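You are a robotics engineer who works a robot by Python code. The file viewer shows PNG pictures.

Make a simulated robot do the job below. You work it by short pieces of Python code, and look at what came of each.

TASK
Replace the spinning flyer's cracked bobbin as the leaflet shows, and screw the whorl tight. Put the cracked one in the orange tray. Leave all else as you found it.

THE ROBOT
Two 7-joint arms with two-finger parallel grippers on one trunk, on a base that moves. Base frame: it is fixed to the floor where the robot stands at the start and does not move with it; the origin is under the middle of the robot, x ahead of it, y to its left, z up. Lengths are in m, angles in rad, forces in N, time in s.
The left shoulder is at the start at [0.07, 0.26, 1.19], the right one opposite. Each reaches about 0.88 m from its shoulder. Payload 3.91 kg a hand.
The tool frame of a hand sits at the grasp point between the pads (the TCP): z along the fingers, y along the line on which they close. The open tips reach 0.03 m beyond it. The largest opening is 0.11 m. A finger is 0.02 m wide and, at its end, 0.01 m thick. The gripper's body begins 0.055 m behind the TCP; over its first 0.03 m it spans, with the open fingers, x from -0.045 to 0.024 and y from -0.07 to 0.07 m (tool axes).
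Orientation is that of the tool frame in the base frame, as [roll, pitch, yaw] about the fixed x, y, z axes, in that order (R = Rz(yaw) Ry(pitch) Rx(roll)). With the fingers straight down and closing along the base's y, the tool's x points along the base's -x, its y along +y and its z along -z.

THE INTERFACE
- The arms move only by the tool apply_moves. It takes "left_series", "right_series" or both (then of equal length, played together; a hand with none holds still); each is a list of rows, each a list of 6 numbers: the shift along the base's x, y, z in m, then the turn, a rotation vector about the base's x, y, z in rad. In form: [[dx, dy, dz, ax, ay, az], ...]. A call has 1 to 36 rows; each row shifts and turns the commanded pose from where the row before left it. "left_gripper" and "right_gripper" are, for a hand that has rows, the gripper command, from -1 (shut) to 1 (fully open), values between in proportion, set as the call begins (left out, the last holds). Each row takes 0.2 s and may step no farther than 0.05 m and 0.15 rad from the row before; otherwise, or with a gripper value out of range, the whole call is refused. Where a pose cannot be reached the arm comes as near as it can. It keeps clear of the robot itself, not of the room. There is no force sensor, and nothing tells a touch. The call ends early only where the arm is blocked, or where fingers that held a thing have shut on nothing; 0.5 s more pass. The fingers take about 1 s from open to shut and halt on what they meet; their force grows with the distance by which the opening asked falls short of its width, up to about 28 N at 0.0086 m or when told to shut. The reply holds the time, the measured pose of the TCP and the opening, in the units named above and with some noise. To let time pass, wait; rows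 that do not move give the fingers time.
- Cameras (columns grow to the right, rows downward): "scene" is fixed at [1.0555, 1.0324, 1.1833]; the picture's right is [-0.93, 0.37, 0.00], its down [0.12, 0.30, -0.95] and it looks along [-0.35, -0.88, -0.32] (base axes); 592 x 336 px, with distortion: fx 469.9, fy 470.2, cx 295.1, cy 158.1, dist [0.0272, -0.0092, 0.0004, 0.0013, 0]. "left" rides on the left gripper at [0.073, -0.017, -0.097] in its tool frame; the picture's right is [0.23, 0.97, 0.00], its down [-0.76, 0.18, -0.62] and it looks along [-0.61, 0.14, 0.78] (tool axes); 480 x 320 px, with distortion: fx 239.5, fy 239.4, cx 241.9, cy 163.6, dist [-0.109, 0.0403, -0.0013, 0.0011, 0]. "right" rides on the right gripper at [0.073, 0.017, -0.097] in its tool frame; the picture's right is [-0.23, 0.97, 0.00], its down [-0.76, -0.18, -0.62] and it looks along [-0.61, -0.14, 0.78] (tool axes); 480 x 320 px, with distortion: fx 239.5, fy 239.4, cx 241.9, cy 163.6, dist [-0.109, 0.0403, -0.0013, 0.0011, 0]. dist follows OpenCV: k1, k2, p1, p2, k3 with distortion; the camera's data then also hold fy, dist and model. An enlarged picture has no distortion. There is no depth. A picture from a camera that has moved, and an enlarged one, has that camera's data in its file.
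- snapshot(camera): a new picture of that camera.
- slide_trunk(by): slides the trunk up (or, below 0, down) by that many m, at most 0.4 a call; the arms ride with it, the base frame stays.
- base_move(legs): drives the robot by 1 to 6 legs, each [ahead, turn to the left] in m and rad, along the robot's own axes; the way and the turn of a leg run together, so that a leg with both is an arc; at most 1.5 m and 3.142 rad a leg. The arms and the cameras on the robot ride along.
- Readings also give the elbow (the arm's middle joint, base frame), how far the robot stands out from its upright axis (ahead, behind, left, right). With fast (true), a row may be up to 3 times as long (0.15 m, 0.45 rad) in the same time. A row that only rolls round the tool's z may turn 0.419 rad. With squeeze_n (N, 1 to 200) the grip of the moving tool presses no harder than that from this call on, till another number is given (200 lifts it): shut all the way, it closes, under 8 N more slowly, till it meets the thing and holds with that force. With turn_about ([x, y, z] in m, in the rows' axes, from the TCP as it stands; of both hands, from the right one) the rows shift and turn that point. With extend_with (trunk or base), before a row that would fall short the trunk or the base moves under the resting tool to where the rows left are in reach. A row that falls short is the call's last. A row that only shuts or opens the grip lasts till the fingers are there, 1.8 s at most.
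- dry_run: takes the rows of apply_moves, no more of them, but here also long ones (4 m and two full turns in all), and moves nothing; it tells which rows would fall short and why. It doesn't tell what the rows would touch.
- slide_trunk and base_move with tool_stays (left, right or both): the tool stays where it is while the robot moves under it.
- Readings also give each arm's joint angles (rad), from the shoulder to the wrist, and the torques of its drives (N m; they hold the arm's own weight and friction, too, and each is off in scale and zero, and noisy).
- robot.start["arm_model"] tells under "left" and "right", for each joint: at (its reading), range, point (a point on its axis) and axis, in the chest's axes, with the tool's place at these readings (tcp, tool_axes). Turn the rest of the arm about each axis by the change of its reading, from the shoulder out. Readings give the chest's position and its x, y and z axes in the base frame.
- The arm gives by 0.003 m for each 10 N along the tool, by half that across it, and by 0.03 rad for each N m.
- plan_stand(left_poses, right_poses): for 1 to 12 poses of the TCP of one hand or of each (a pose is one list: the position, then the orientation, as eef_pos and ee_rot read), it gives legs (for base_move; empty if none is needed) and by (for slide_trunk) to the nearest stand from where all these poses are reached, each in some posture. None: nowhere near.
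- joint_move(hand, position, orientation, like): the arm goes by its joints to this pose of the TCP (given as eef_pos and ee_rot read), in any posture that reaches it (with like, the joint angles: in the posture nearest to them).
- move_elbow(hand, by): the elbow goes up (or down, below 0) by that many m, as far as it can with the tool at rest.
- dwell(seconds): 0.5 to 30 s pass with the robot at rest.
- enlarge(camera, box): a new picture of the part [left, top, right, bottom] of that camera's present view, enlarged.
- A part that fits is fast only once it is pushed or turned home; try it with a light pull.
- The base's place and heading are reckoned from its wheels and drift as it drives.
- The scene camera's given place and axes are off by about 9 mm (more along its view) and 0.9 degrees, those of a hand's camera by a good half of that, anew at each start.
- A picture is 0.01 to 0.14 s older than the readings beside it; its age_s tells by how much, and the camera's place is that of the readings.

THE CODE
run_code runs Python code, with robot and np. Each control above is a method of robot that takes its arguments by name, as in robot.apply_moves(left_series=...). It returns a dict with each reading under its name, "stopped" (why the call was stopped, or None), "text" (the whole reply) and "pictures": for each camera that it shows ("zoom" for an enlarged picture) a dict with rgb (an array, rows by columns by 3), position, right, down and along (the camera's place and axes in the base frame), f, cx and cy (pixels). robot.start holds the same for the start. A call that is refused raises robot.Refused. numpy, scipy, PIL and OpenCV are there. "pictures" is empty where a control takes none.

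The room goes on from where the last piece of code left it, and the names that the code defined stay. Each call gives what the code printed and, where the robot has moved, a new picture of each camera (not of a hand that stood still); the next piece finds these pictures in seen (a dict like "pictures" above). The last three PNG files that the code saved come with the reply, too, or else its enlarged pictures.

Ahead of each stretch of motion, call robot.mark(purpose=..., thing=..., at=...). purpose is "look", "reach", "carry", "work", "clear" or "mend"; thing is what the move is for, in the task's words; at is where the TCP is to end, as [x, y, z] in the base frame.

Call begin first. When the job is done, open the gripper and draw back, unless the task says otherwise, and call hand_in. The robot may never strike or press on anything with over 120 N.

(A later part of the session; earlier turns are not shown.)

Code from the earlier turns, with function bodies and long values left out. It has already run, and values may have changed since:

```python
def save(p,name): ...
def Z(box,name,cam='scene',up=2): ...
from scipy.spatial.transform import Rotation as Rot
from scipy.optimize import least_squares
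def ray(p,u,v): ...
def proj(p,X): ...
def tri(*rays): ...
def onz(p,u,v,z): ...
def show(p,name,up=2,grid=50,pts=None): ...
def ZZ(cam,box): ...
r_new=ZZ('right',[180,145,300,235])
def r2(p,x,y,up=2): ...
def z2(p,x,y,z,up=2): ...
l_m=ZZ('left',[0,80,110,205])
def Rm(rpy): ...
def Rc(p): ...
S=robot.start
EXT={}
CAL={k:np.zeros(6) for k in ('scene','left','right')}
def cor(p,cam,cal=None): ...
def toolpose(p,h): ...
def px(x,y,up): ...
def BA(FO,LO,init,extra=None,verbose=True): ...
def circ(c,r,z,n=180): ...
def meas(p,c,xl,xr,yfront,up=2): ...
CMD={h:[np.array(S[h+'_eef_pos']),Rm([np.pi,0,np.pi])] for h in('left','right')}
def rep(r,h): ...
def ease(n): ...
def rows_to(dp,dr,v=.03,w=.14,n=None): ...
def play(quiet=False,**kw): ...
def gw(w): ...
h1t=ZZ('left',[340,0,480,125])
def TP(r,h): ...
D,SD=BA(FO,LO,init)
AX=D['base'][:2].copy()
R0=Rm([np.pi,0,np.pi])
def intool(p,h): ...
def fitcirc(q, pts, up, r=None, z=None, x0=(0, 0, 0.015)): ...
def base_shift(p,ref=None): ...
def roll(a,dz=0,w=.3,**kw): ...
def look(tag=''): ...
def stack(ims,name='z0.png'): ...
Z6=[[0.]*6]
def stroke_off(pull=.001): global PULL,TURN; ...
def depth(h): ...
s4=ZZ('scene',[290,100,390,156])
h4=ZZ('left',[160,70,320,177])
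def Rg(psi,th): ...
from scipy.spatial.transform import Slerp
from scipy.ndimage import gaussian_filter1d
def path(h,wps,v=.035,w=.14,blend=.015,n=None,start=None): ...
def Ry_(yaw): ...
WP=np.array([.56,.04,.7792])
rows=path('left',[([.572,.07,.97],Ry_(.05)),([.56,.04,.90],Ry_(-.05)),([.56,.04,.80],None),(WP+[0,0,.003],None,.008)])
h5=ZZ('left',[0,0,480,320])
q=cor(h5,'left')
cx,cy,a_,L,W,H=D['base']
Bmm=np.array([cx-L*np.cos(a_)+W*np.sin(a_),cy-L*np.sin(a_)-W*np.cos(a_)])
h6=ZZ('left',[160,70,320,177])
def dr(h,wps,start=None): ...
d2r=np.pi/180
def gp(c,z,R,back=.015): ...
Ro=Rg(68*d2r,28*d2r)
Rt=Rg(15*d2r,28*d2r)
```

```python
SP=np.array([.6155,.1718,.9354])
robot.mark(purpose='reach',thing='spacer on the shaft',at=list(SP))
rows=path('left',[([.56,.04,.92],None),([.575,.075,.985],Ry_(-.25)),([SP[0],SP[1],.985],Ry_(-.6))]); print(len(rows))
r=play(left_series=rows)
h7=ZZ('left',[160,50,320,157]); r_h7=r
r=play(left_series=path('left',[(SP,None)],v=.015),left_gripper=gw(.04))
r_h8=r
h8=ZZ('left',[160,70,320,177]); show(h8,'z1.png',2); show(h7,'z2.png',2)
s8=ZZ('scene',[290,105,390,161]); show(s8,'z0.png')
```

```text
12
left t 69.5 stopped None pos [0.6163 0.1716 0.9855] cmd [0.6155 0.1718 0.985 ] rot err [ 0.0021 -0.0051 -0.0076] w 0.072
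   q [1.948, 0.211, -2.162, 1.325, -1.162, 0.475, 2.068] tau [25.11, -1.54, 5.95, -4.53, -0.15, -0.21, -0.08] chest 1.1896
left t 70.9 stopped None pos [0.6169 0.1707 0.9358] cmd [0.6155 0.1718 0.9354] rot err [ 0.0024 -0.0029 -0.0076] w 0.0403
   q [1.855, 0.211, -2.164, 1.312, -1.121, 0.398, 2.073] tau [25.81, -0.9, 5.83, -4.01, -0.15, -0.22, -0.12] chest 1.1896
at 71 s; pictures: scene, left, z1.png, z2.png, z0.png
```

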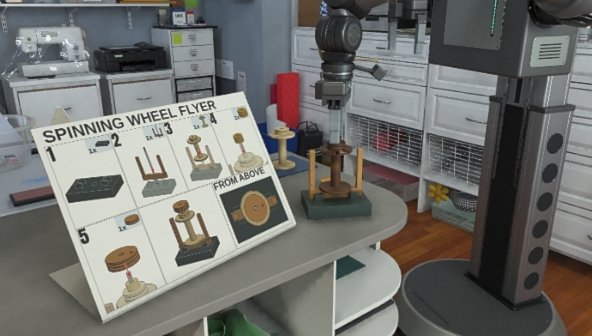

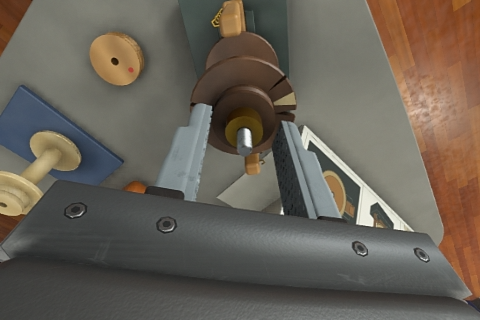

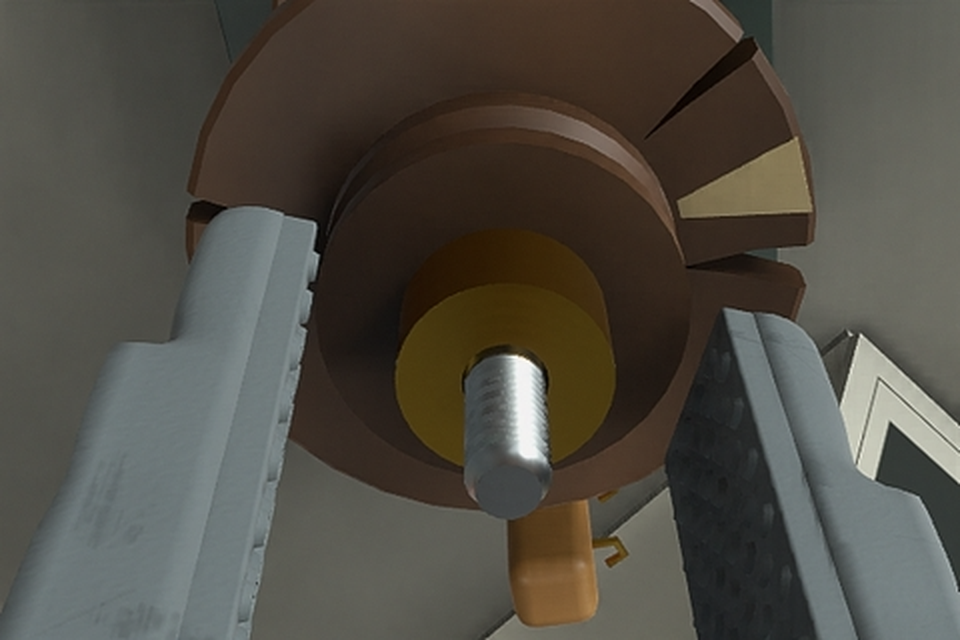

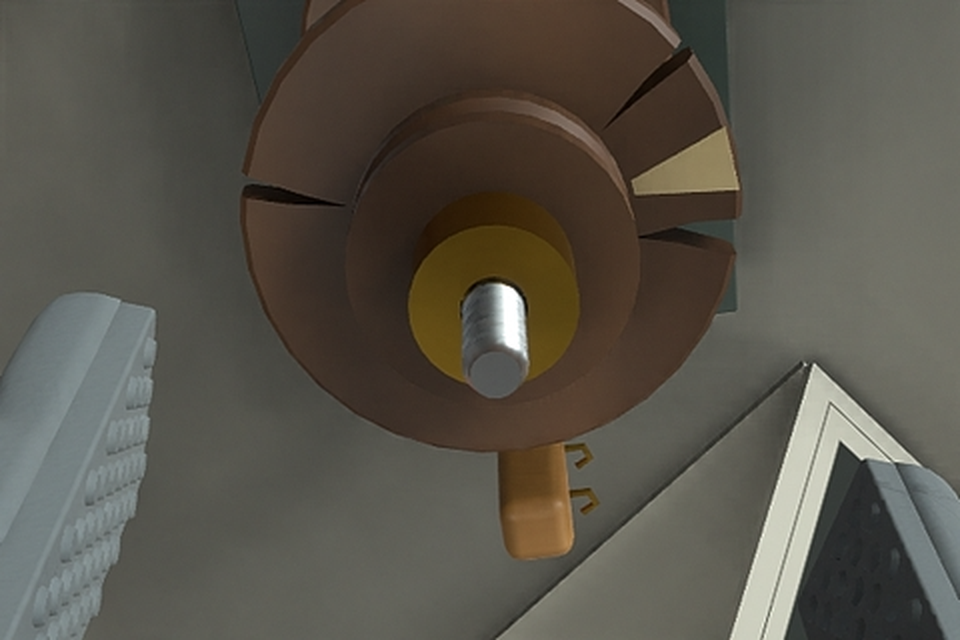

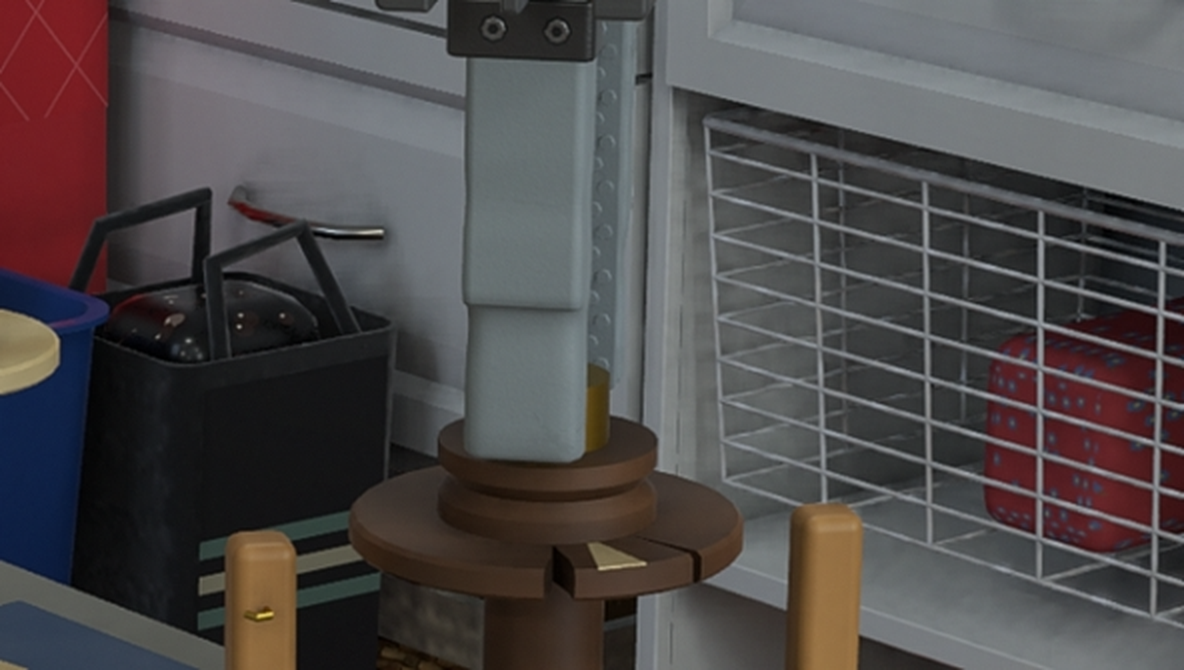

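```python
r=play(left_series=Z6,left_gripper=-1)
SP_CMD=(CMD['left'][0].copy(),CMD['left'][1].copy())
h9=ZZ('left',[204,100,284,153])
PARK=np.array([.485,.30,1.04])
robot.mark(purpose='carry',thing='spacer',at=list(PARK))
r=play(left_series=rows_to([0,0,.042],[0,0,0],v=.01))
h10=ZZ('left',[204,100,284,153]); show(h9,'z0.png');show(h10,'z1.png')
print(base_shift(ZZ('scene',[290,167,390,223])))
def campic(h,p,R,like):
    q=dict(like); q['position']=p+R@EXT[h][1]; q['right'],q['down'],q['along']=(R@EXT[h][0]).T; return cor(q,h)
for yaw,tilt in((-.6,.5),(-.3,.5),(-.3,.6),(-1.5,.5),(-.1,.5)):
    R=Rot.from_rotvec([0,0,yaw]).as_matrix()@Rot.from_rotvec([0,-tilt,0]).as_matrix()@R0
    q=campic('left',PARK,R,S['pictures']['left']); print(yaw,tilt,q['position'],proj(q,np.array([[*AX,.9345],[*AX,1.03],[*AX,.8]])).round().tolist())
```

```text
left t 71.7 stopped None pos [0.6164 0.1716 0.9356] cmd [0.6155 0.1718 0.9354] rot err [ 0.0024 -0.0029 -0.0076] w 0.0195
   q [1.855, 0.213, -2.162, 1.316, -1.121, 0.396, 2.075] tau [25.81, -0.97, 6.08, -4.05, -0.24, -0.15, -0.13] chest 1.1896
left t 73.4 stopped None pos [0.6173 0.1721 0.978 ] cmd [0.6155 0.1718 0.9774] rot err [ 0.0013 -0.0045 -0.0076] w 0.0199
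   q [1.923, 0.215, -2.14, 1.314, -1.178, 0.452, 2.056] tau [25.95, -1.47, 6.21, -4.35, -0.3, -0.07, -0.16] chest 1.1896
[(0, 0, 0.99), (0, 0, 1.0), (0, 0, 1.0), (0, 0, 1.0), (0, 0, 0.98)]
-0.6 0.5 [0.384  0.3464 1.0921] [[202.0, 134.0], [189.0, 203.0], [216.0, 62.0]]
-0.3 0.5 [0.3748 0.3145 1.0921] [[162.0, 121.0], [143.0, 193.0], [184.0, 47.0]]
-0.3 0.6 [0.3703 0.3159 1.0809] [[164.0, 105.0], [146.0, 179.0], [186.0, 26.0]]
-1.5 0.5 [0.4586 0.408  1.0921] [[322.0, 141.0], [324.0, 214.0], [318.0, 64.0]]
-0.1 0.5 [0.3741 0.2923 1.0921] [[135.0, 107.0], [110.0, 183.0], [163.0, 31.0]]
at 73 s; pictures: scene, left, z0.png, z1.png
```

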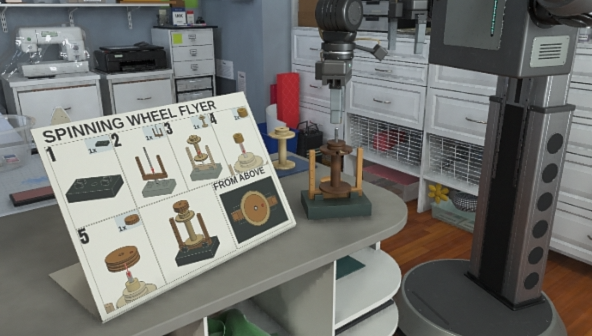

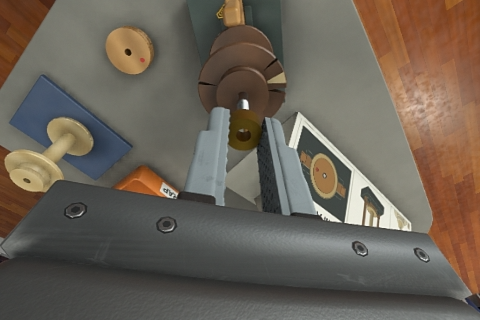

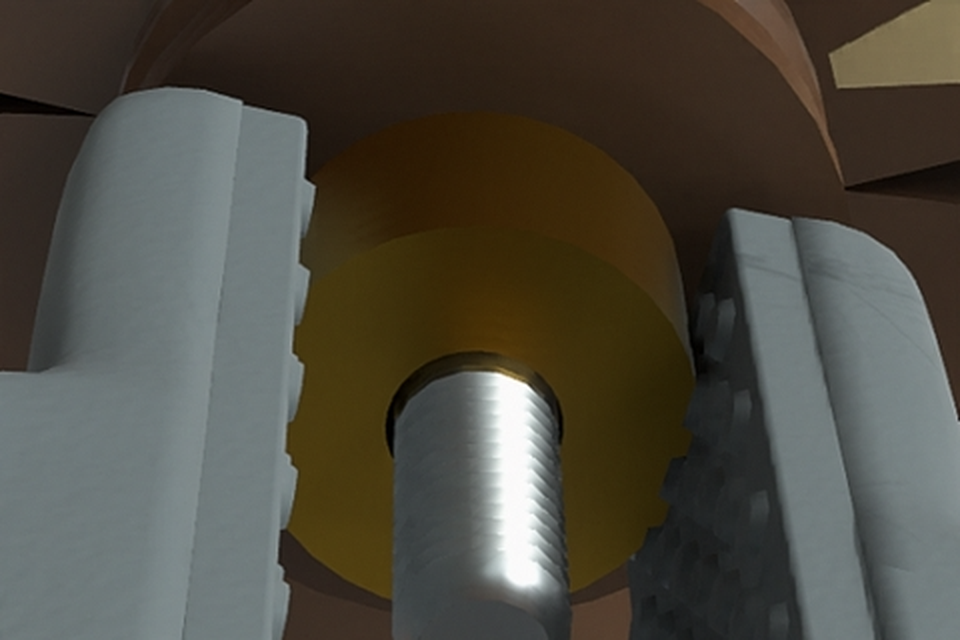

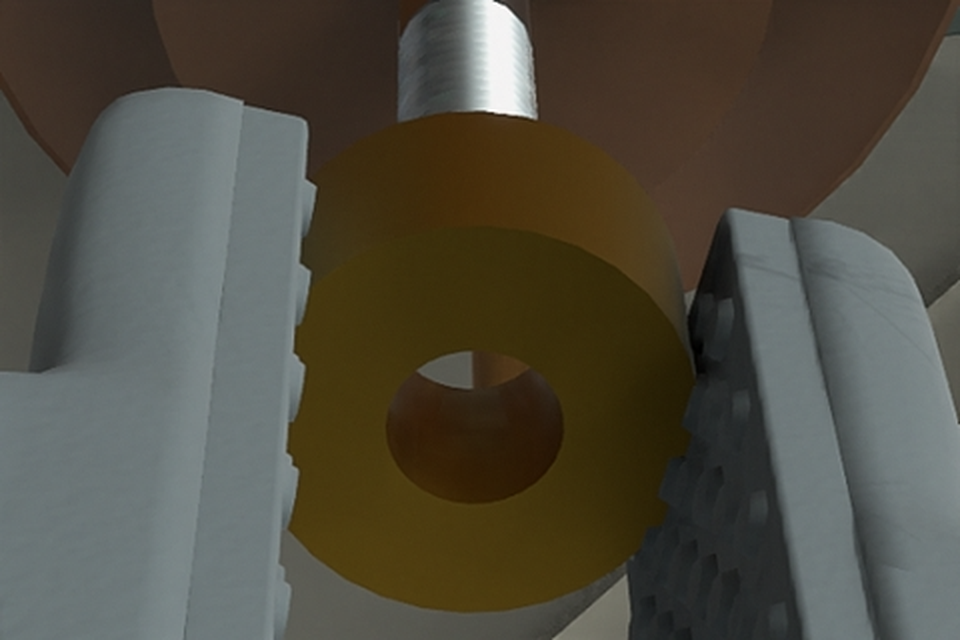

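```python
PARK=np.array([.485,.31,1.04]); RP=Rot.from_rotvec([0,0,-.15]).as_matrix()@Rot.from_rotvec([0,-.55,0]).as_matrix()@R0
def drrows(h,wps):
    p,R=CMD[h]; rows=[]
    for p2,R2 in wps:
        R2=R if R2 is None else R2
        rows.append(list(np.r_[np.array(p2)-p,Rot.from_matrix(R2@R.T).as_rotvec()]));p=np.array(p2);R=R2
    return rows
q=cor(h1t,'left');rn=cor(r_new,'right');lm=cor(l_m,'left')
print(tri(r2(rn,700,497),r2(lm,62,320),r2(q,612,458)), tri(r2(rn,401,601),r2(q,902,586)))
q=cor(seen['left'],'left'); print(onz(q,143,166,.787))
rr=drrows('right',[(CMD['right'][0],None),(gp(AX,.845,Ro,.11),Ro),(gp(AX,.845,Ro),Ro),(gp(AX,1.0,Ro),Ro),(gp([.8,-.1],.95,Rt),Rt),(gp([.8,-.1],.80,Rt),Rt)])
ll=drrows('left',[(PARK,RP)])+Z6*5
print(robot.dry_run(left_series=ll,right_series=rr)['text'])
```

```text
(array([ 0.7261, -0.0574,  0.7883]), [np.float64(0.0005261315494299245), np.float64(0.0023909946352018057), np.float64(0.002778595184064332)]) (array([ 0.758 , -0.1761,  0.7881]), [np.float64(0.0018839918580936805), np.float64(0.0018839918580937072)])
[ 0.7088 -0.0323  0.787 ]
every row is in reach
at 73 s; pictures: scene
```

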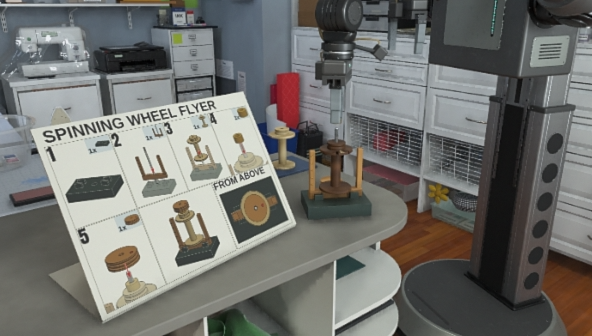

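```python
def Rs_(psi,tilt=30): return Rot.from_rotvec([0,0,psi*d2r]).as_matrix()@Rot.from_rotvec([0,-tilt*d2r,0]).as_matrix()@R0
def pg(c,ztop,R,back=0):
    # TCP so that the low fingertip corner is 2.5 mm above the flange and 5 mm short of the axis
    h=R[:,2].copy();h[2]=0;h/=np.linalg.norm(h)
    corner=np.r_[c[:2],ztop-.0145+.0025]-.005*h
    return corner-R@np.array([.01,0,.029])-R[:,2]*back
NB=D['newtop'][:2].copy()
TRAY=np.array([.80,-.102])
for psi in (35,25):
    Ro=Rs_(psi);Rt=Rs_(12)
    rr=drrows('right',[(CMD['right'][0],None),(pg(AX,.9043,Ro,.06),Ro),(pg(AX,.9043,Ro),Ro),(pg(AX,1.06,Ro),Ro),(pg(TRAY,1.0,Rt),Rt),(pg(TRAY,.858,Rt),Rt),(pg(TRAY,.92,Rt),Rt),(pg(NB,.92,Rt),Rt),(pg(NB,.863,Rt),Rt),(pg(NB,1.0,Rt),Rt),(pg(AX,1.06,Ro),Ro),(pg(AX,.9043,Ro),Ro)])
    ll=drrows('left',[(PARK,RP)])+Z6*(len(rr)-1)
    print(pg(AX,.9043,Ro),robot.dry_run(left_series=ll,right_series=rr)['text'])
```

```text
[0.6077 0.1668 0.9224] right hand would fall short: row 2, 3, 4, 5, 6, 7, 8, 9, 10, 11, 12 (row 2: the arm would meet the robot's body; short by 0.118 m and 0.262 rad; the last pose is in reach with the trunk moved by -0.05 m; with extend_with the robot looks for a place from which the rows are in reach)
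[0.6067 0.1684 0.9224] right hand would fall short: row 2, 3, 4, 5, 6, 7, 8, 9, 10, 11, 12 (row 2: the arm would meet the robot's body; short by 0.086 m and 0.175 rad; the last pose is in reach with the trunk moved by -0.05 m; with extend_with the robot looks for a place from which the rows are in reach)
at 73 s; pictures: scene
```

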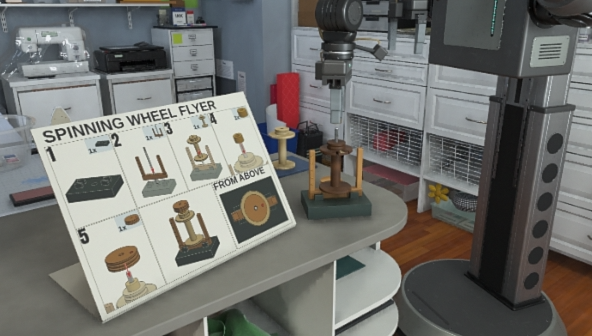

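```python
for psi,tl in ((50,30),(60,30),(70,30),(50,38),(60,38),(60,45)):
    Ro=Rs_(psi,tl);Rt=Rs_(15,tl);Rn=Rs_(30,tl)
    rr=drrows('right',[(CMD['right'][0],None),(pg(AX,.9043,Ro,.06),Ro),(pg(AX,.9043,Ro),Ro),(pg(AX,1.06,Ro),Ro),(pg(TRAY,1.0,Rt),Rt),(pg(TRAY,.858,Rt),Rt),(pg(TRAY,.92,Rt),Rt),(pg(NB,.92,Rn),Rn),(pg(NB,.863,Rn),Rn),(pg(NB,1.0,Rn),Rn),(pg(AX,1.06,Ro),Ro),(pg(AX,.9043,Ro),Ro)])
    ll=drrows('left',[(PARK,RP)])+Z6*(len(rr)-1)
    print(psi,tl,robot.dry_run(left_series=ll,right_series=rr)['text'])
```

```text
50 30 right hand would fall short: row 2, 3, 4, 5, 6, 7, 8, 9, 10, 11, 12 (row 2: the arm would meet the robot's body; short by 0.164 m and 0.471 rad; the last pose is in reach with the trunk moved by -0.05 m; with extend_with the robot looks for a place from which the rows are in reach)
60 30 right hand would fall short: row 2, 3, 4, 5, 6, 7, 8, 9, 10, 11, 12 (row 2: the arm would meet the robot's body; short by 0.188 m and 0.611 rad; the last pose is in reach with the trunk moved by -0.05 m; with extend_with the robot looks for a place from which the rows are in reach)
70 30 right hand would fall short: row 2, 3, 4, 5, 6, 7, 8, 9, 10, 11, 12 (row 2: the arm would meet the robot's body; short by 0.208 m and 0.768 rad; the last pose is in reach with the trunk moved by -0.05 m; with extend_with the robot looks for a place from which the rows are in reach)
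50 38 right hand would fall short: row 2, 3, 4, 5, 6, 7, 8, 9, 10, 11, 12 (row 2: the arm would meet the robot's body; short by 0.154 m and 0.489 rad; another posture of the arm reaches the last pose; with extend_with the robot looks for a place from which the rows are in reach)
60 38 right hand would fall short: row 2, 3, 4, 5, 6, 7, 8, 9, 10, 11, 12 (row 2: the arm would meet the robot's body; short by 0.181 m and 0.646 rad; another posture of the arm reaches the last pose; with extend_with the robot looks for a place from which the rows are in reach)
60 45 right hand would fall short: row 2, 3, 4, 5, 6, 7, 8, 9, 10, 11, 12 (row 2: the arm would meet the robot's body; short by 0.176 m and 0.663 rad; another posture of the arm reaches the last pose; with extend_with the robot looks for a place from which the rows are in reach)
at 73 s; pictures: scene
```

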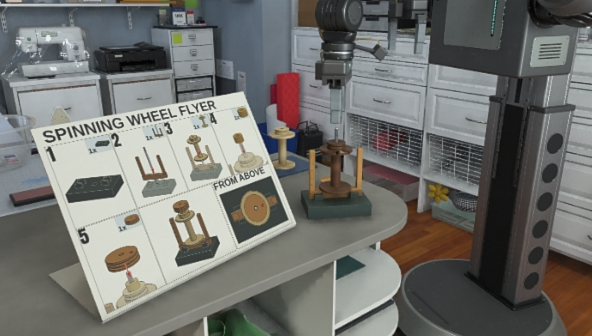

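```python
AM=S['arm_model']
def fk(h,q,cz=1.1896):
    m=AM[h];R=np.eye(3);t=np.zeros(3);pts=[]
    for i in range(7):
        p=np.array(m['point'][i]);a=np.array(m['axis'][i]);a=a/np.linalg.norm(a)
        pts.append(R@p+t+[0,0,cz])
        Ri=Rot.from_rotvec(a*(q[i]-m['at'][i])).as_matrix()
        t=t+R@(p-Ri@p);R=R@Ri
    return R@np.array(m['tcp'])+t+[0,0,cz],R@np.array(m['tool_axes']).T,np.array(pts)
def ik(h,p,R,q0,free7=True):
    rg=np.array(AM[h]['range']); lo=rg[:,0]+.02;hi=rg[:,1]-.02
    if free7: lo[6]=-9;hi[6]=9
    def f(q):
        a,b_,_=fk(h,q); return np.r_[(a-p)*10,Rot.from_matrix(b_@R.T).as_rotvec(),.003*(q-q0)]
    s=least_squares(f,np.clip(q0,lo+1e-3,hi-1e-3),bounds=(lo,hi)); return s.x,np.abs(s.fun[:6]).max()
q0=np.array(S['right_joint angles'])
for psi,tl in ((0,30),(15,30),(35,30),(15,38)):
    Ro=Rs_(psi,tl)
    for z in(.9043,1.06): print(psi,tl,z,*ik('right',pg(AX,z,Ro),Ro,q0))
def pg(c,ztop,R,back=0):
    h=R[:,2].copy();h[2]=0;h/=np.linalg.norm(h)
    corner=np.r_[c[:2],ztop-.0145+.0025]-.005*h
    return corner-R@np.array([-.01*np.sign(R[2,0]),0,.029])-R[:,2]*back
for nm,Ro,Rt,Rn in (('down10',Rs_(10),Rs_(0),Rs_(0)),('down0',Rs_(0,35),Rs_(0,35),Rs_(0,35)),('up',Rg(40*d2r,60*d2r),Rg(15*d2r,60*d2r),Rg(25*d2r,60*d2r))):
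    rr=drrows('right',[(CMD['right'][0],None),(pg(AX,.9043,Ro,.06),Ro),(pg(AX,.9043,Ro),Ro),(pg(AX,1.06,Ro),Ro),(pg(TRAY,1.0,Rt),Rt),(pg(TRAY,.858,Rt),Rt),(pg(TRAY,.92,Rt),Rt),(pg(NB,.92,Rn),Rn),(pg(NB,.863,Rn),Rn),(pg(NB,1.0,Rn),Rn),(pg(AX,1.06,Ro),Ro),(pg(AX,.9043,Ro),Ro)])
    ll=drrows('left',[(PARK,RP)])+Z6*(len(rr)-1)
    print(nm,robot.dry_run(left_series=ll,right_series=rr)['text'])
```

```text
0 30 0.9043 [ 1.3469 -0.3814 -1.2551  0.8517 -1.3001 -0.8763 -3.7781] 0.08868412600074643
0 30 1.06 [ 1.8553 -0.3814 -1.5744  0.9464 -1.3646 -0.2327 -3.4246] 0.11725171569300821
15 30 0.9043 [ 1.4637 -0.3814 -1.4786  0.8457 -1.2561 -0.5761 -3.8783] 0.00048746094352818153
15 30 1.06 [ 1.8726 -0.3814 -1.6061  0.9162 -1.3317 -0.1419 -3.671 ] 0.024269122884958635
35 30 0.9043 [ 1.8011 -0.3565 -2.1903  1.1417 -0.7047  0.0314 -3.6776] 1.14254412830909e-05
35 30 1.06 [ 2.0818 -0.3175 -2.0485  1.1529 -0.8322  0.2628 -3.668 ] 1.4032115919780794e-05
15 38 0.9043 [ 1.6633 -0.3814 -1.9424  1.1148 -1.0353 -0.3793 -3.4652] 3.499590645725616e-05
15 38 1.06 [ 2.0479 -0.3814 -1.938   1.1784 -1.0715 -0.0331 -3.3424] 2.406708812197038e-05
down10 right hand would fall short: row 2, 3, 4, 5, 6, 7, 8, 9, 10, 11, 12 (row 2: the arm would meet the robot's body; short by 0.053 m and 0.087 rad; the last pose is in reach with the trunk moved by 0.05 m; with extend_with the robot looks for a place from which the rows are in reach)
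down0 right hand would fall short: row 2, 3, 4, 5, 6, 7, 8, 9, 11, 12 (row 2: joint 2, 7 at its end (1 is at the shoulder); short by 0.043 m and 0.07 rad; no clear posture reaches the last pose from here; it does with the tool turned by [0.209, 0.0, 0.157] rad about the base axes; with extend_with the robot looks for a place from which the rows are in reach)
up every row is in reach
at 73 s; pictures: scene
```

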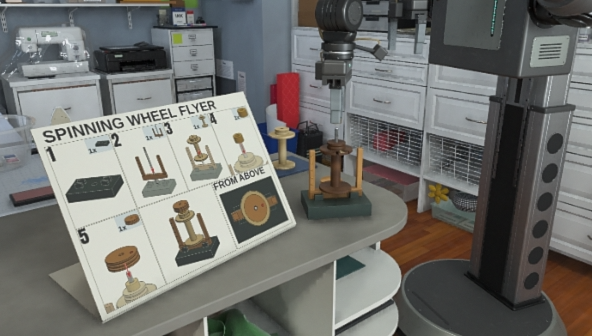

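```python
TH=57*d2r
Ro,Rt,Rn=Rg(55*d2r,TH),Rg(15*d2r,TH),Rg(25*d2r,TH)
for R,c,z in((Ro,AX,.9043),(Ro,AX,1.06),(Rt,TRAY,.858),(Rn,NB,.863)): print(*ik('right',pg(c,z,R),R,np.r_[q0[:6],0]))
rr=path('right',[(pg(AX,.9043,Ro,.055)+[0,0,.005],Ro)],w=.148)
ll=path('left',[(CMD['left'][0]+[-.01,.01,.02],None),(PARK,RP)],v=.03); print(len(rr),len(ll))
ll=ll+Z6*(len(rr)-len(ll))
t=robot.dry_run(left_series=ll,right_series=rr)['text']; print(t)
if t.startswith('every'):
    robot.mark(purpose='reach',thing='cracked bobbin',at=list(pg(AX,.9043,Ro)))
    r=play(left_series=ll,right_series=rr,right_gripper=gw(.062)); r_g1=r
    g1=ZZ('right',[120,0,400,187]); show(g1,'z0.png',3)
    sg1=ZZ('scene',[290,100,390,156]); show(sg1,'z1.png')
    lg1=ZZ('left',[40,20,240,153]); show(lg1,'z2.png',3)
```

```text
[ 1.6953 -0.198  -2.0135  1.173  -0.6653  0.0166 -1.0487] 1.1213982568730671e-05
[ 1.9617 -0.175  -1.8742  1.1862 -0.8305  0.2174 -0.9843] 1.0929849059214502e-05
[ 1.5835  0.0246 -2.2039  0.7621 -0.6356  0.0982 -0.8585] 1.5986212841268e-05
[ 1.5702  0.4881 -1.8739  1.7336 -0.8383 -0.4465 -0.8789] 1.592265399893963e-05
18 9
every row is in reach
left t 77.5 stopped None pos [0.485  0.3111 1.0403] cmd [0.485 0.31  1.04 ] rot err [ 0.002  -0.0013 -0.0032] w 0.0199
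   q [2.169, 0.937, -2.035, 2.374, -1.168, -0.258, 2.801] tau [15.02, -6.98, 7.06, -3.09, 0.15, -0.69, -0.11] chest 1.1893
right t 77.5 stopped None pos [0.591  0.1357 0.9722] cmd [0.5922 0.1383 0.9732] rot err [-0.0016 -0.0005  0.0012] w 0.0618
   q [1.628, -0.058, -1.641, 1.326, -0.986, -0.162, -1.175] tau [24.76, 2.64, 7.69, -0.4, 1.26, -0.4, -0.11] chest 1.1893
at 78 s; pictures: scene, right, left, z0.png, z1.png, z2.png
```

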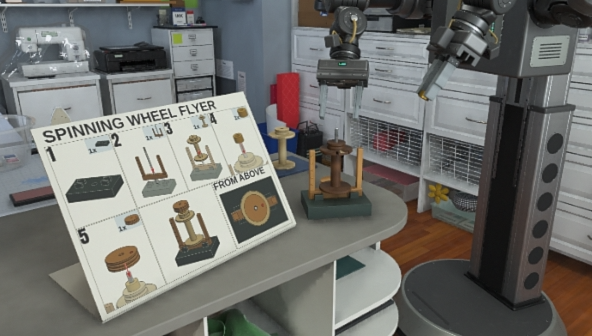

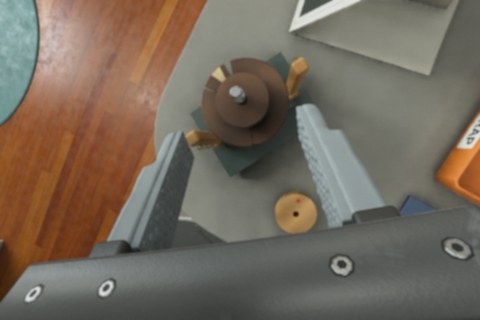

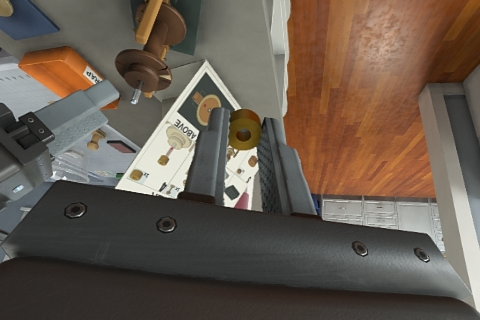

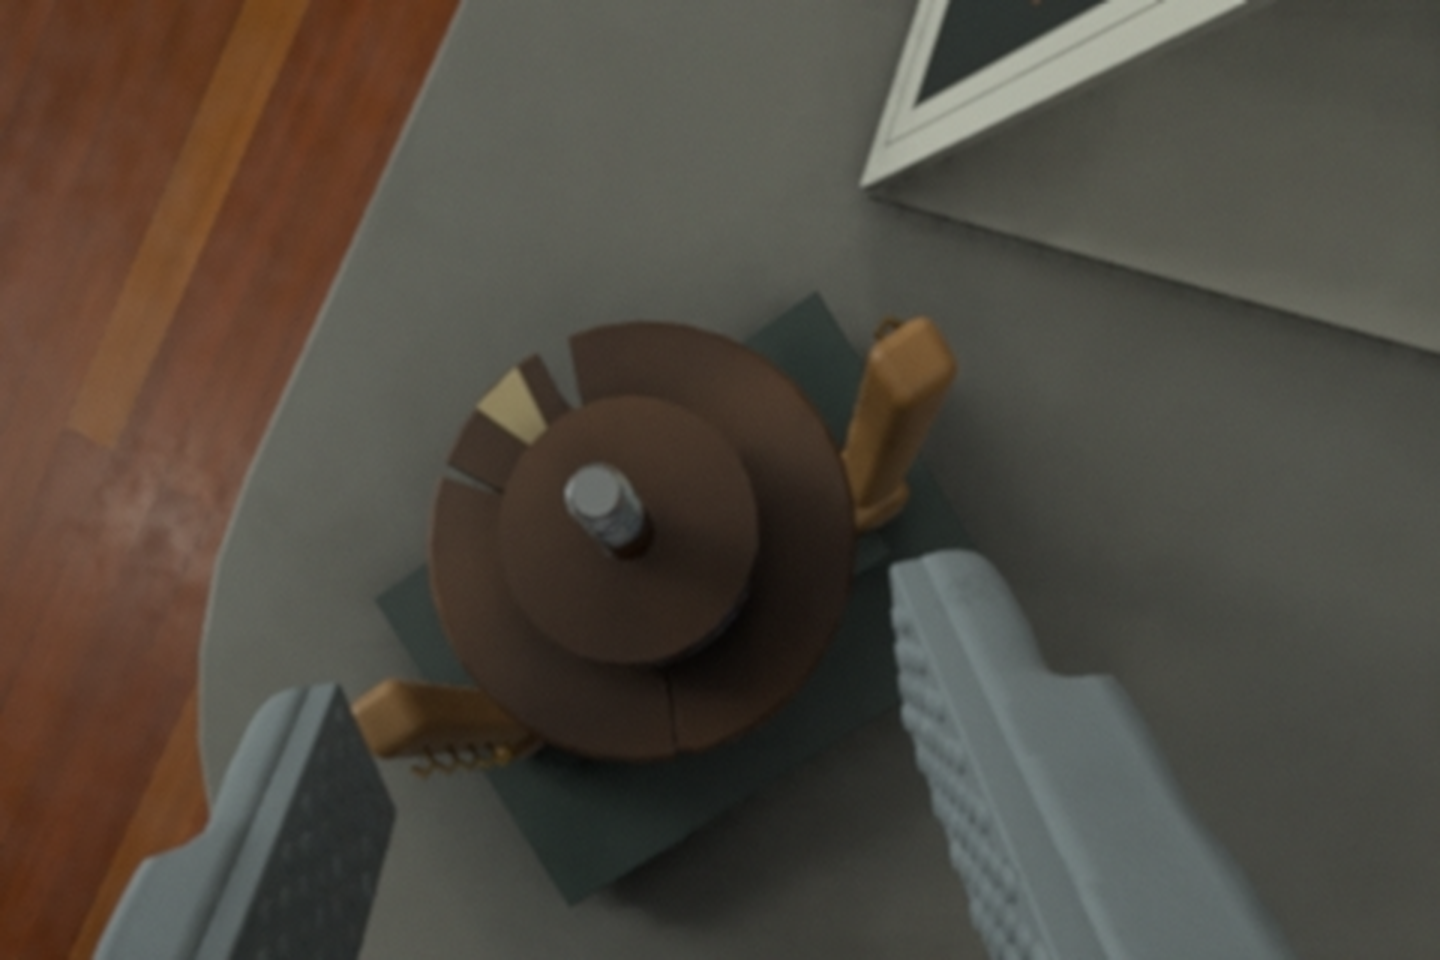

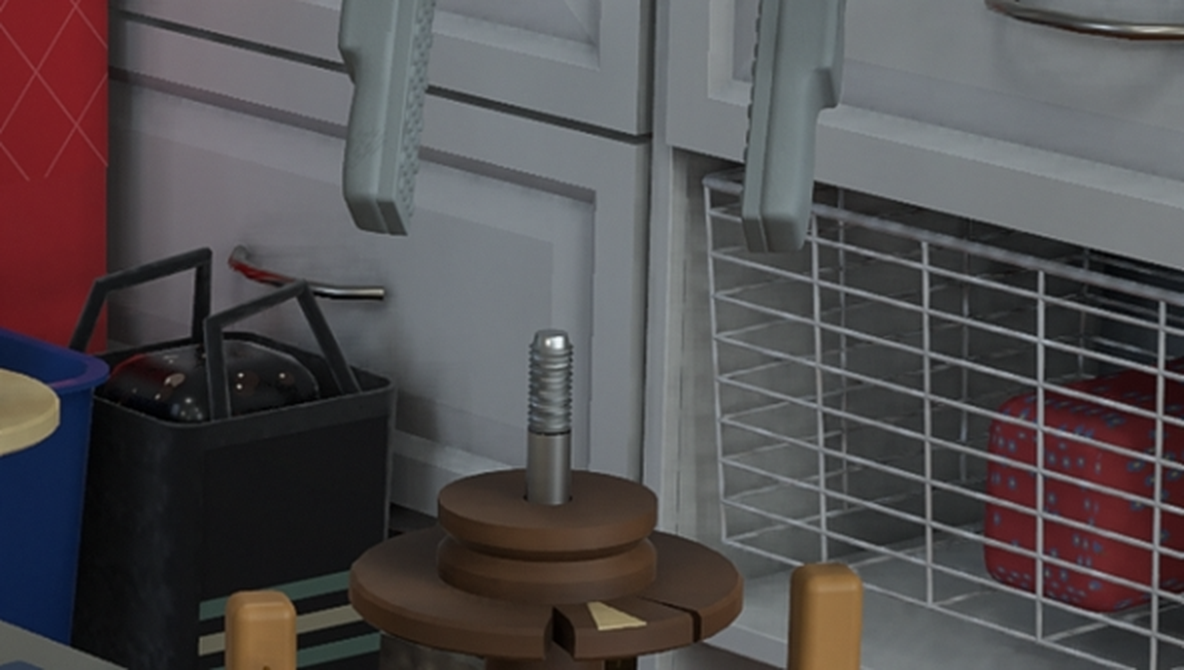

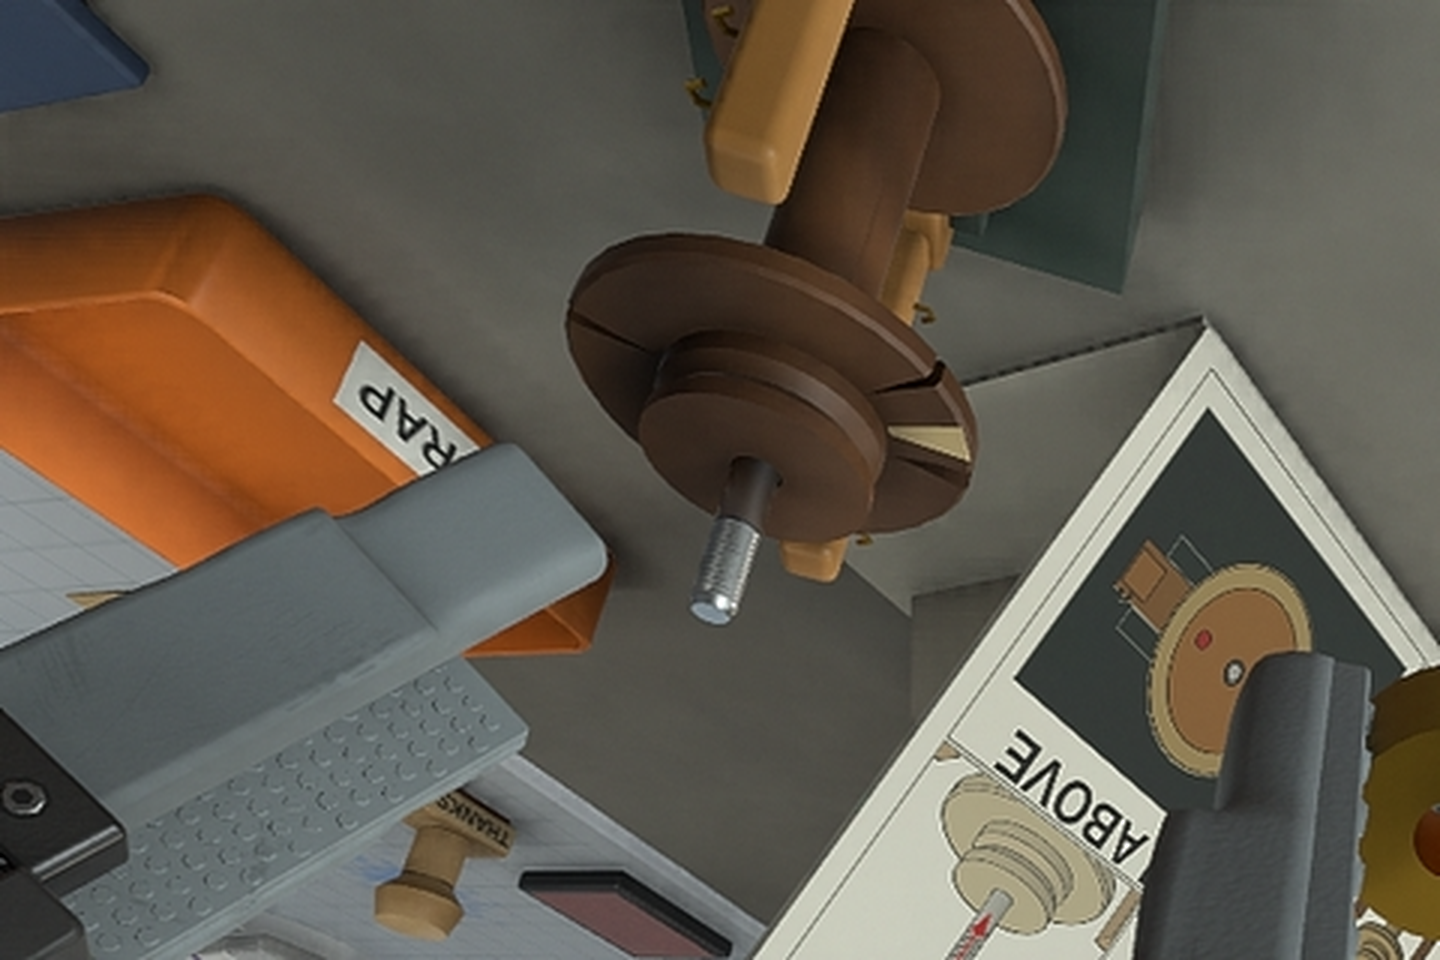

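```python
TIP=np.r_[AX,D['tipz']]
def Bp(sx,sy,top=1):
    cx,cy,a,L,W,H=D['base']; return np.array([cx+sx*L*np.cos(a)-sy*W*np.sin(a),cy+sx*L*np.sin(a)+sy*W*np.cos(a),D['tz'][0]+H*top])
def resect(p,cam,obs,up):
    def f(v):
        q=cor(p,cam,{cam:CAL[cam]+v})
        return np.r_[np.concatenate([(proj(q,X)[0]-px(x,y,up))/s for X,x,y,s in obs]),v/np.array([.0015]*3+[.005]*3)]
    s=least_squares(f,np.zeros(6),x_scale=.001); print(s.x,s.fun.round(1)); return {cam:CAL[cam]+s.x}
CL=resect(lg1,'left',[(TIP,711,612,.3),(D['leaf'],1209,407,1),(Bp(1,1),1121,294,1),(D['arm'],746,175,1),(np.r_[AX,.9043],755,473,.7)],3)
CR=resect(g1,'right',[(TIP,595,492,.3),(D['leaf'],914,108,1),(Bp(1,1),817,291,1),(Bp(-1,1),375,599,1),(Bp(-1,-1),571,909,1),(D['arm'],386,717,1),(D['arm2'],913,361,1)],3)
print('right cam true - nominal',cor(g1,'right',CR)['position']-cor(g1,'right')['position'], z2(cor(g1,'right'),595,492,.9345,3))
T=TP(r_g1,'right'); ql=cor(lg1,'left',CL); qs=cor(sg1,'scene')
for sx,sy in((1,-1),(-1,-1),(1,1),(-1,1)):
    X=T[0]@np.array([sx*.0099,sy*(.0309+.0005),.0289])+T[1]
    print(sx,sy,X,(proj(qs,X)+.5)*2-.5,(proj(ql,X)+.5)*3-.5)
print(tri(r2(qs,395,203),r2(ql,529,729,3)))
print('tray',z2(ql,178,302,.788,3),z2(ql,588,652,.788,3))
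```

```text
[ 0.      0.0009 -0.0005 -0.0006  0.0005 -0.0043] [ 0.   0.3 -0.4  0.1  0.2 -0.3 -0.8 -0.7  0.6  0.2  0.   0.6 -0.3 -0.1
  0.1 -0.9]
[-0.0005 -0.0007 -0.001   0.0007 -0.0023  0.001 ] [-0.2 -0.3 -0.2  0.1 -0.4  0.1  0.2  0.2 -0.3 -1.1 -0.2  0.9  1.3  0.6
 -0.3 -0.5 -0.6  0.1 -0.5  0.2]
right cam true - nominal [0.0003 0.0008 0.0009] [0.6163 0.1716 0.9345]
1 -1 [0.579  0.1734 0.9533] [[741.5493 213.8544]] [[582.5183 569.4868]]
-1 -1 [0.5695 0.1597 0.9425] [[749.5552 250.9571]] [[481.9635 456.8875]]
1 1 [0.6305 0.1374 0.9534] [[398.3932 197.264 ]] [[514.8213 721.5653]]
-1 1 [0.621  0.1238 0.9426] [[412.481  234.1849]] [[430.1159 630.9803]]
(array([0.6323, 0.1392, 0.9532]), [np.float64(0.0004116688437033477), np.float64(0.0004116688437031237)])
tray [ 0.7294 -0.0569  0.788 ] [ 0.889  -0.0179  0.788 ]
at 78 s; pictures: none, as the robot has not moved
```

```python
OFF=np.array([-.0006,.0008,.001])
r=play(right_series=path('right',[(pg(AX,.9043,Ro)+OFF,Ro)],v=.015)); r_g2=r
sg2=ZZ('scene',[290,110,390,166]); show(sg2,'z1.png')
lg2=ZZ('left',[80,40,200,120]); show(lg2,'z2.png',2)
g2=ZZ('right',[160,70,320,177]); show(g2,'z0.png',2)
```

```text
right t 79.2 stopped None pos [0.6086 0.163  0.9219] cmd [0.6088 0.1637 0.9231] rot err [-0.0003 -0.0004  0.0037] w 0.0618
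   q [1.545, -0.154, -1.707, 1.126, -0.892, -0.145, -1.283] tau [24.13, 1.07, 7.22, -0.51, 1.29, -0.29, -0.1] chest 1.1893
at 79 s; pictures: scene, right, z1.png, z2.png, z0.png
```

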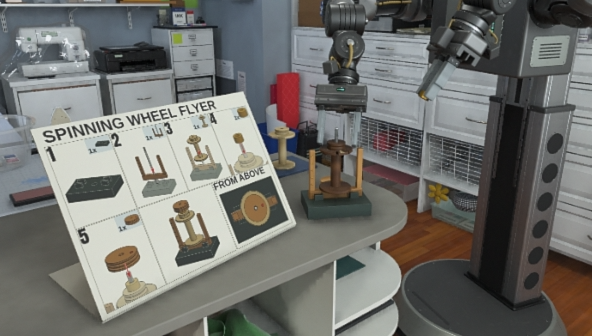

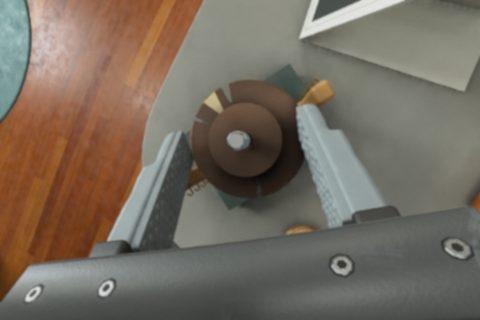

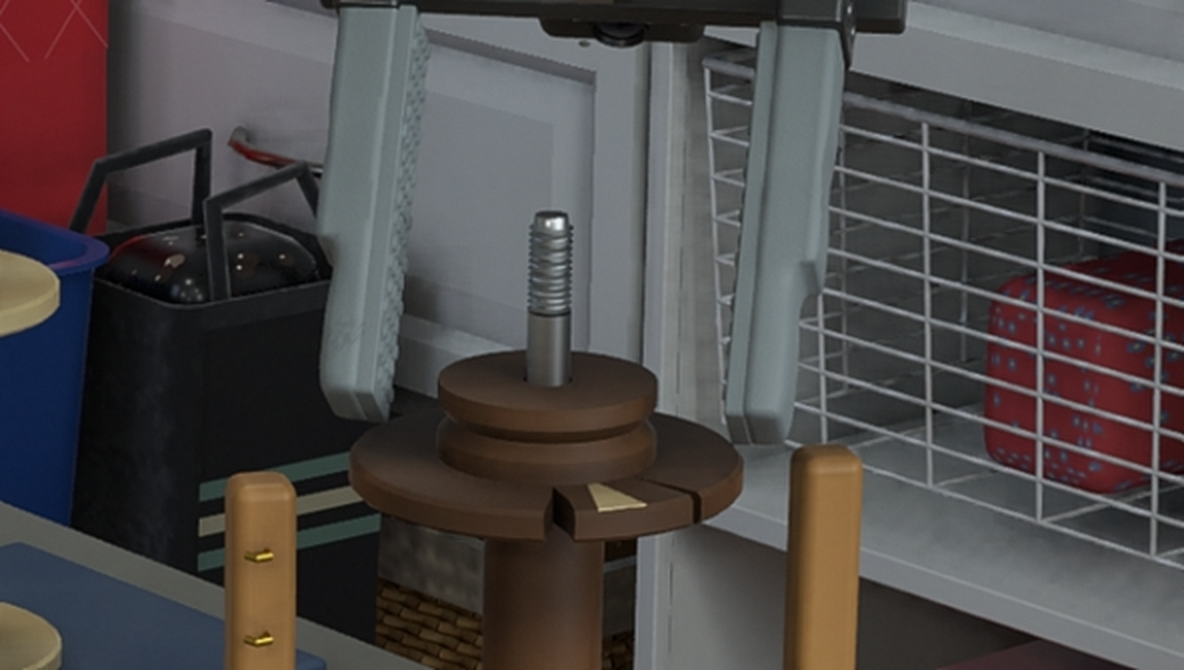

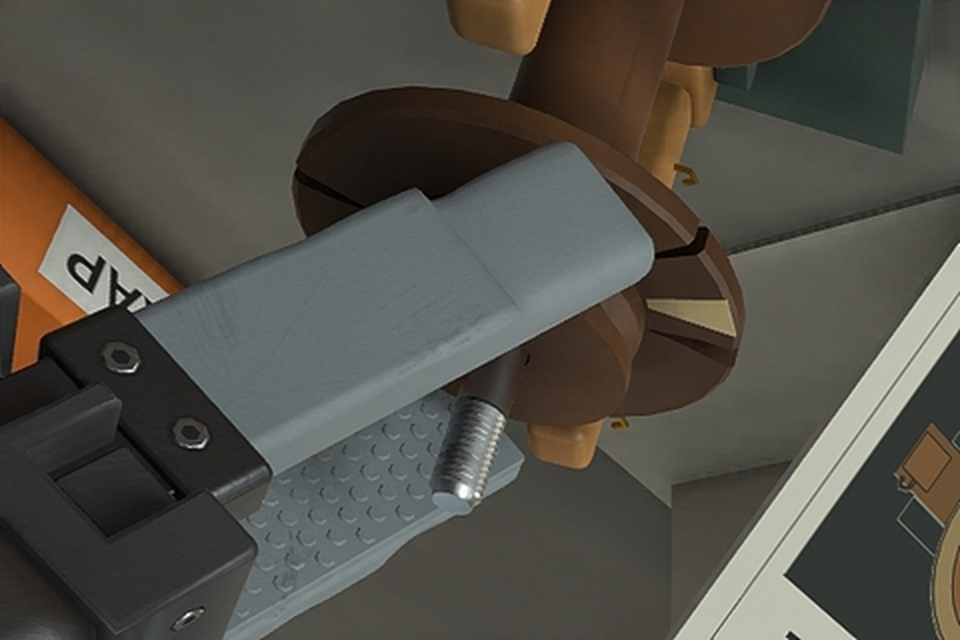

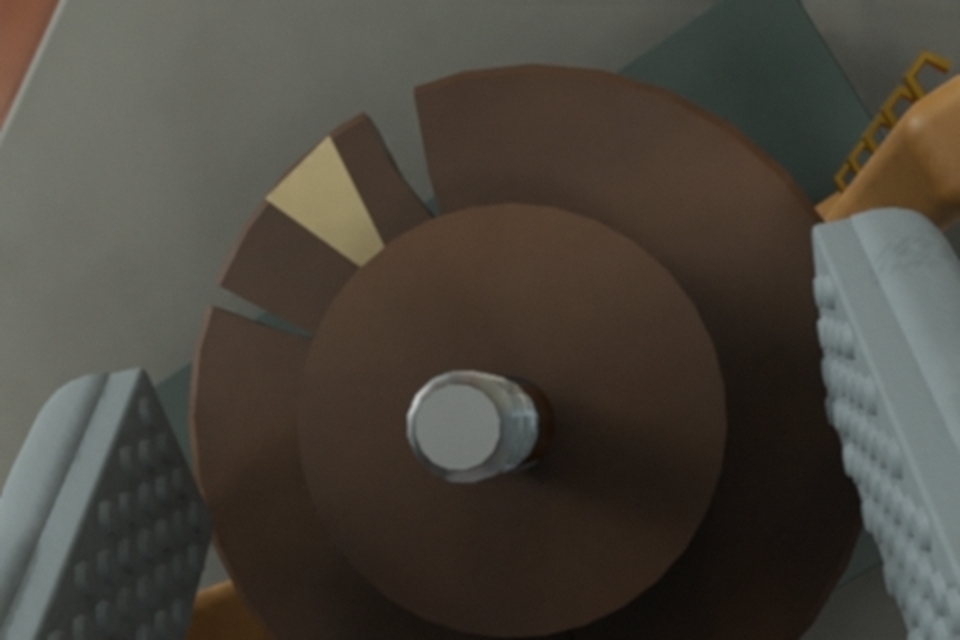

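```python
ql=cor(lg2,'left',CL); qs=cor(sg2,'scene'); P0=pg(AX,.9043,Ro)
def fc(P,R,sx,sy,w): return R@np.array([sx*.0099,sy*(w/2+.0005),.0289])+P
obs=[(qs,-1,1,388,421),(qs,-1,-1,732,444),(qs,1,1,375,390),(qs,1,-1,726,407),(ql,1,1,523,456)]
s=least_squares(lambda v:np.concatenate([proj(q,fc(P0+v,Ro,sx,sy,.0618))[0]-px(x,y,2) for q,sx,sy,x,y in obs]),np.zeros(3),x_scale=.001); print(s.x,s.fun,Ro.T@s.x)
def handframe(p,h,R):
    # camera in a frame with base axes, origin at the TCP
    return campic(h,np.zeros(3),R,p)
q=handframe(g2,'right',Ro)
pp=[(298,425),(726,415),(512,203),(515,636),(362,268),(665,270)]
print(fitcirc(q,pp,2,r=.0198,x0=(0,0,-.02)), np.r_[AX,.9043]-P0)
print(z2(q,456,426,.9345-P0[2]))
for sx,sy in((1,-1),(-1,-1),(1,1)): print((proj(q,fc(0,Ro,sx,sy,.0618))+.5)*2-.5)
```

```text
[-0.0013  0.0011  0.0005] [ 1.07    0.0021  0.0624 -1.1085  0.1193 -0.4556 -1.2609  1.4116  0.1326
 -0.0759] [ 0.0004 -0.0017 -0.0003]
(array([ 0.0081,  0.0089, -0.0183]), np.float64(9.804108770982214e-05)) [ 0.0071  0.0102 -0.0178]
[0.008  0.0091 0.0124]
[[147.6498 363.5602]]
[[219.1186 525.7429]]
[[811.7661 225.7022]]
at 79 s; pictures: none, as the robot has not moved
```

```python
r=play(right_series=[[.0011,-.0012,-.0005,0,0,0]]+Z6*3,right_gripper=-1)
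OB_CMD=CMD['right'][0].copy()
g3=ZZ('right',[160,70,320,177]); sg3=ZZ('scene',[290,110,390,166])
robot.mark(purpose='carry',thing='cracked bobbin',at=list(pg(TRAY,.858,Rt)))
r=play(right_series=rows_to([0,0,.012],[0,0,0],v=.005))
print(base_shift(ZZ('scene',[290,167,390,223])))
g4=ZZ('right',[160,70,320,177]); show(g3,'z0.png',1); show(g4,'z1.png',1)
show(ZZ('scene',[250,105,450,225]),'z2.png')
```

```text
right t 80.0 stopped None pos [0.609  0.1628 0.9222] cmd [0.6099 0.1625 0.9226] rot err [-0.0002 -0.0004  0.0057] w 0.0365
   q [1.545, -0.152, -1.709, 1.122, -0.892, -0.14, -1.286] tau [25.48, 0.75, 6.74, -0.26, 1.06, -0.06, -0.15] chest 1.1893
right t 81.1 stopped None pos [0.6096 0.1617 0.9326] cmd [0.6099 0.1625 0.9346] rot err [-0.0002 -0.0004  0.0057] w 0.0365
   q [1.566, -0.148, -1.695, 1.136, -0.911, -0.136, -1.272] tau [25.19, 0.7, 7.64, -0.33, 1.21, -0.39, -0.08] chest 1.1893
[(0, 0, 0.99), (0, 0, 0.97), (0, 0, 1.0), (-1, 0, 0.99), (-1, 0, 0.83)]
at 81 s; pictures: scene, right, z0.png, z1.png, z2.png
```

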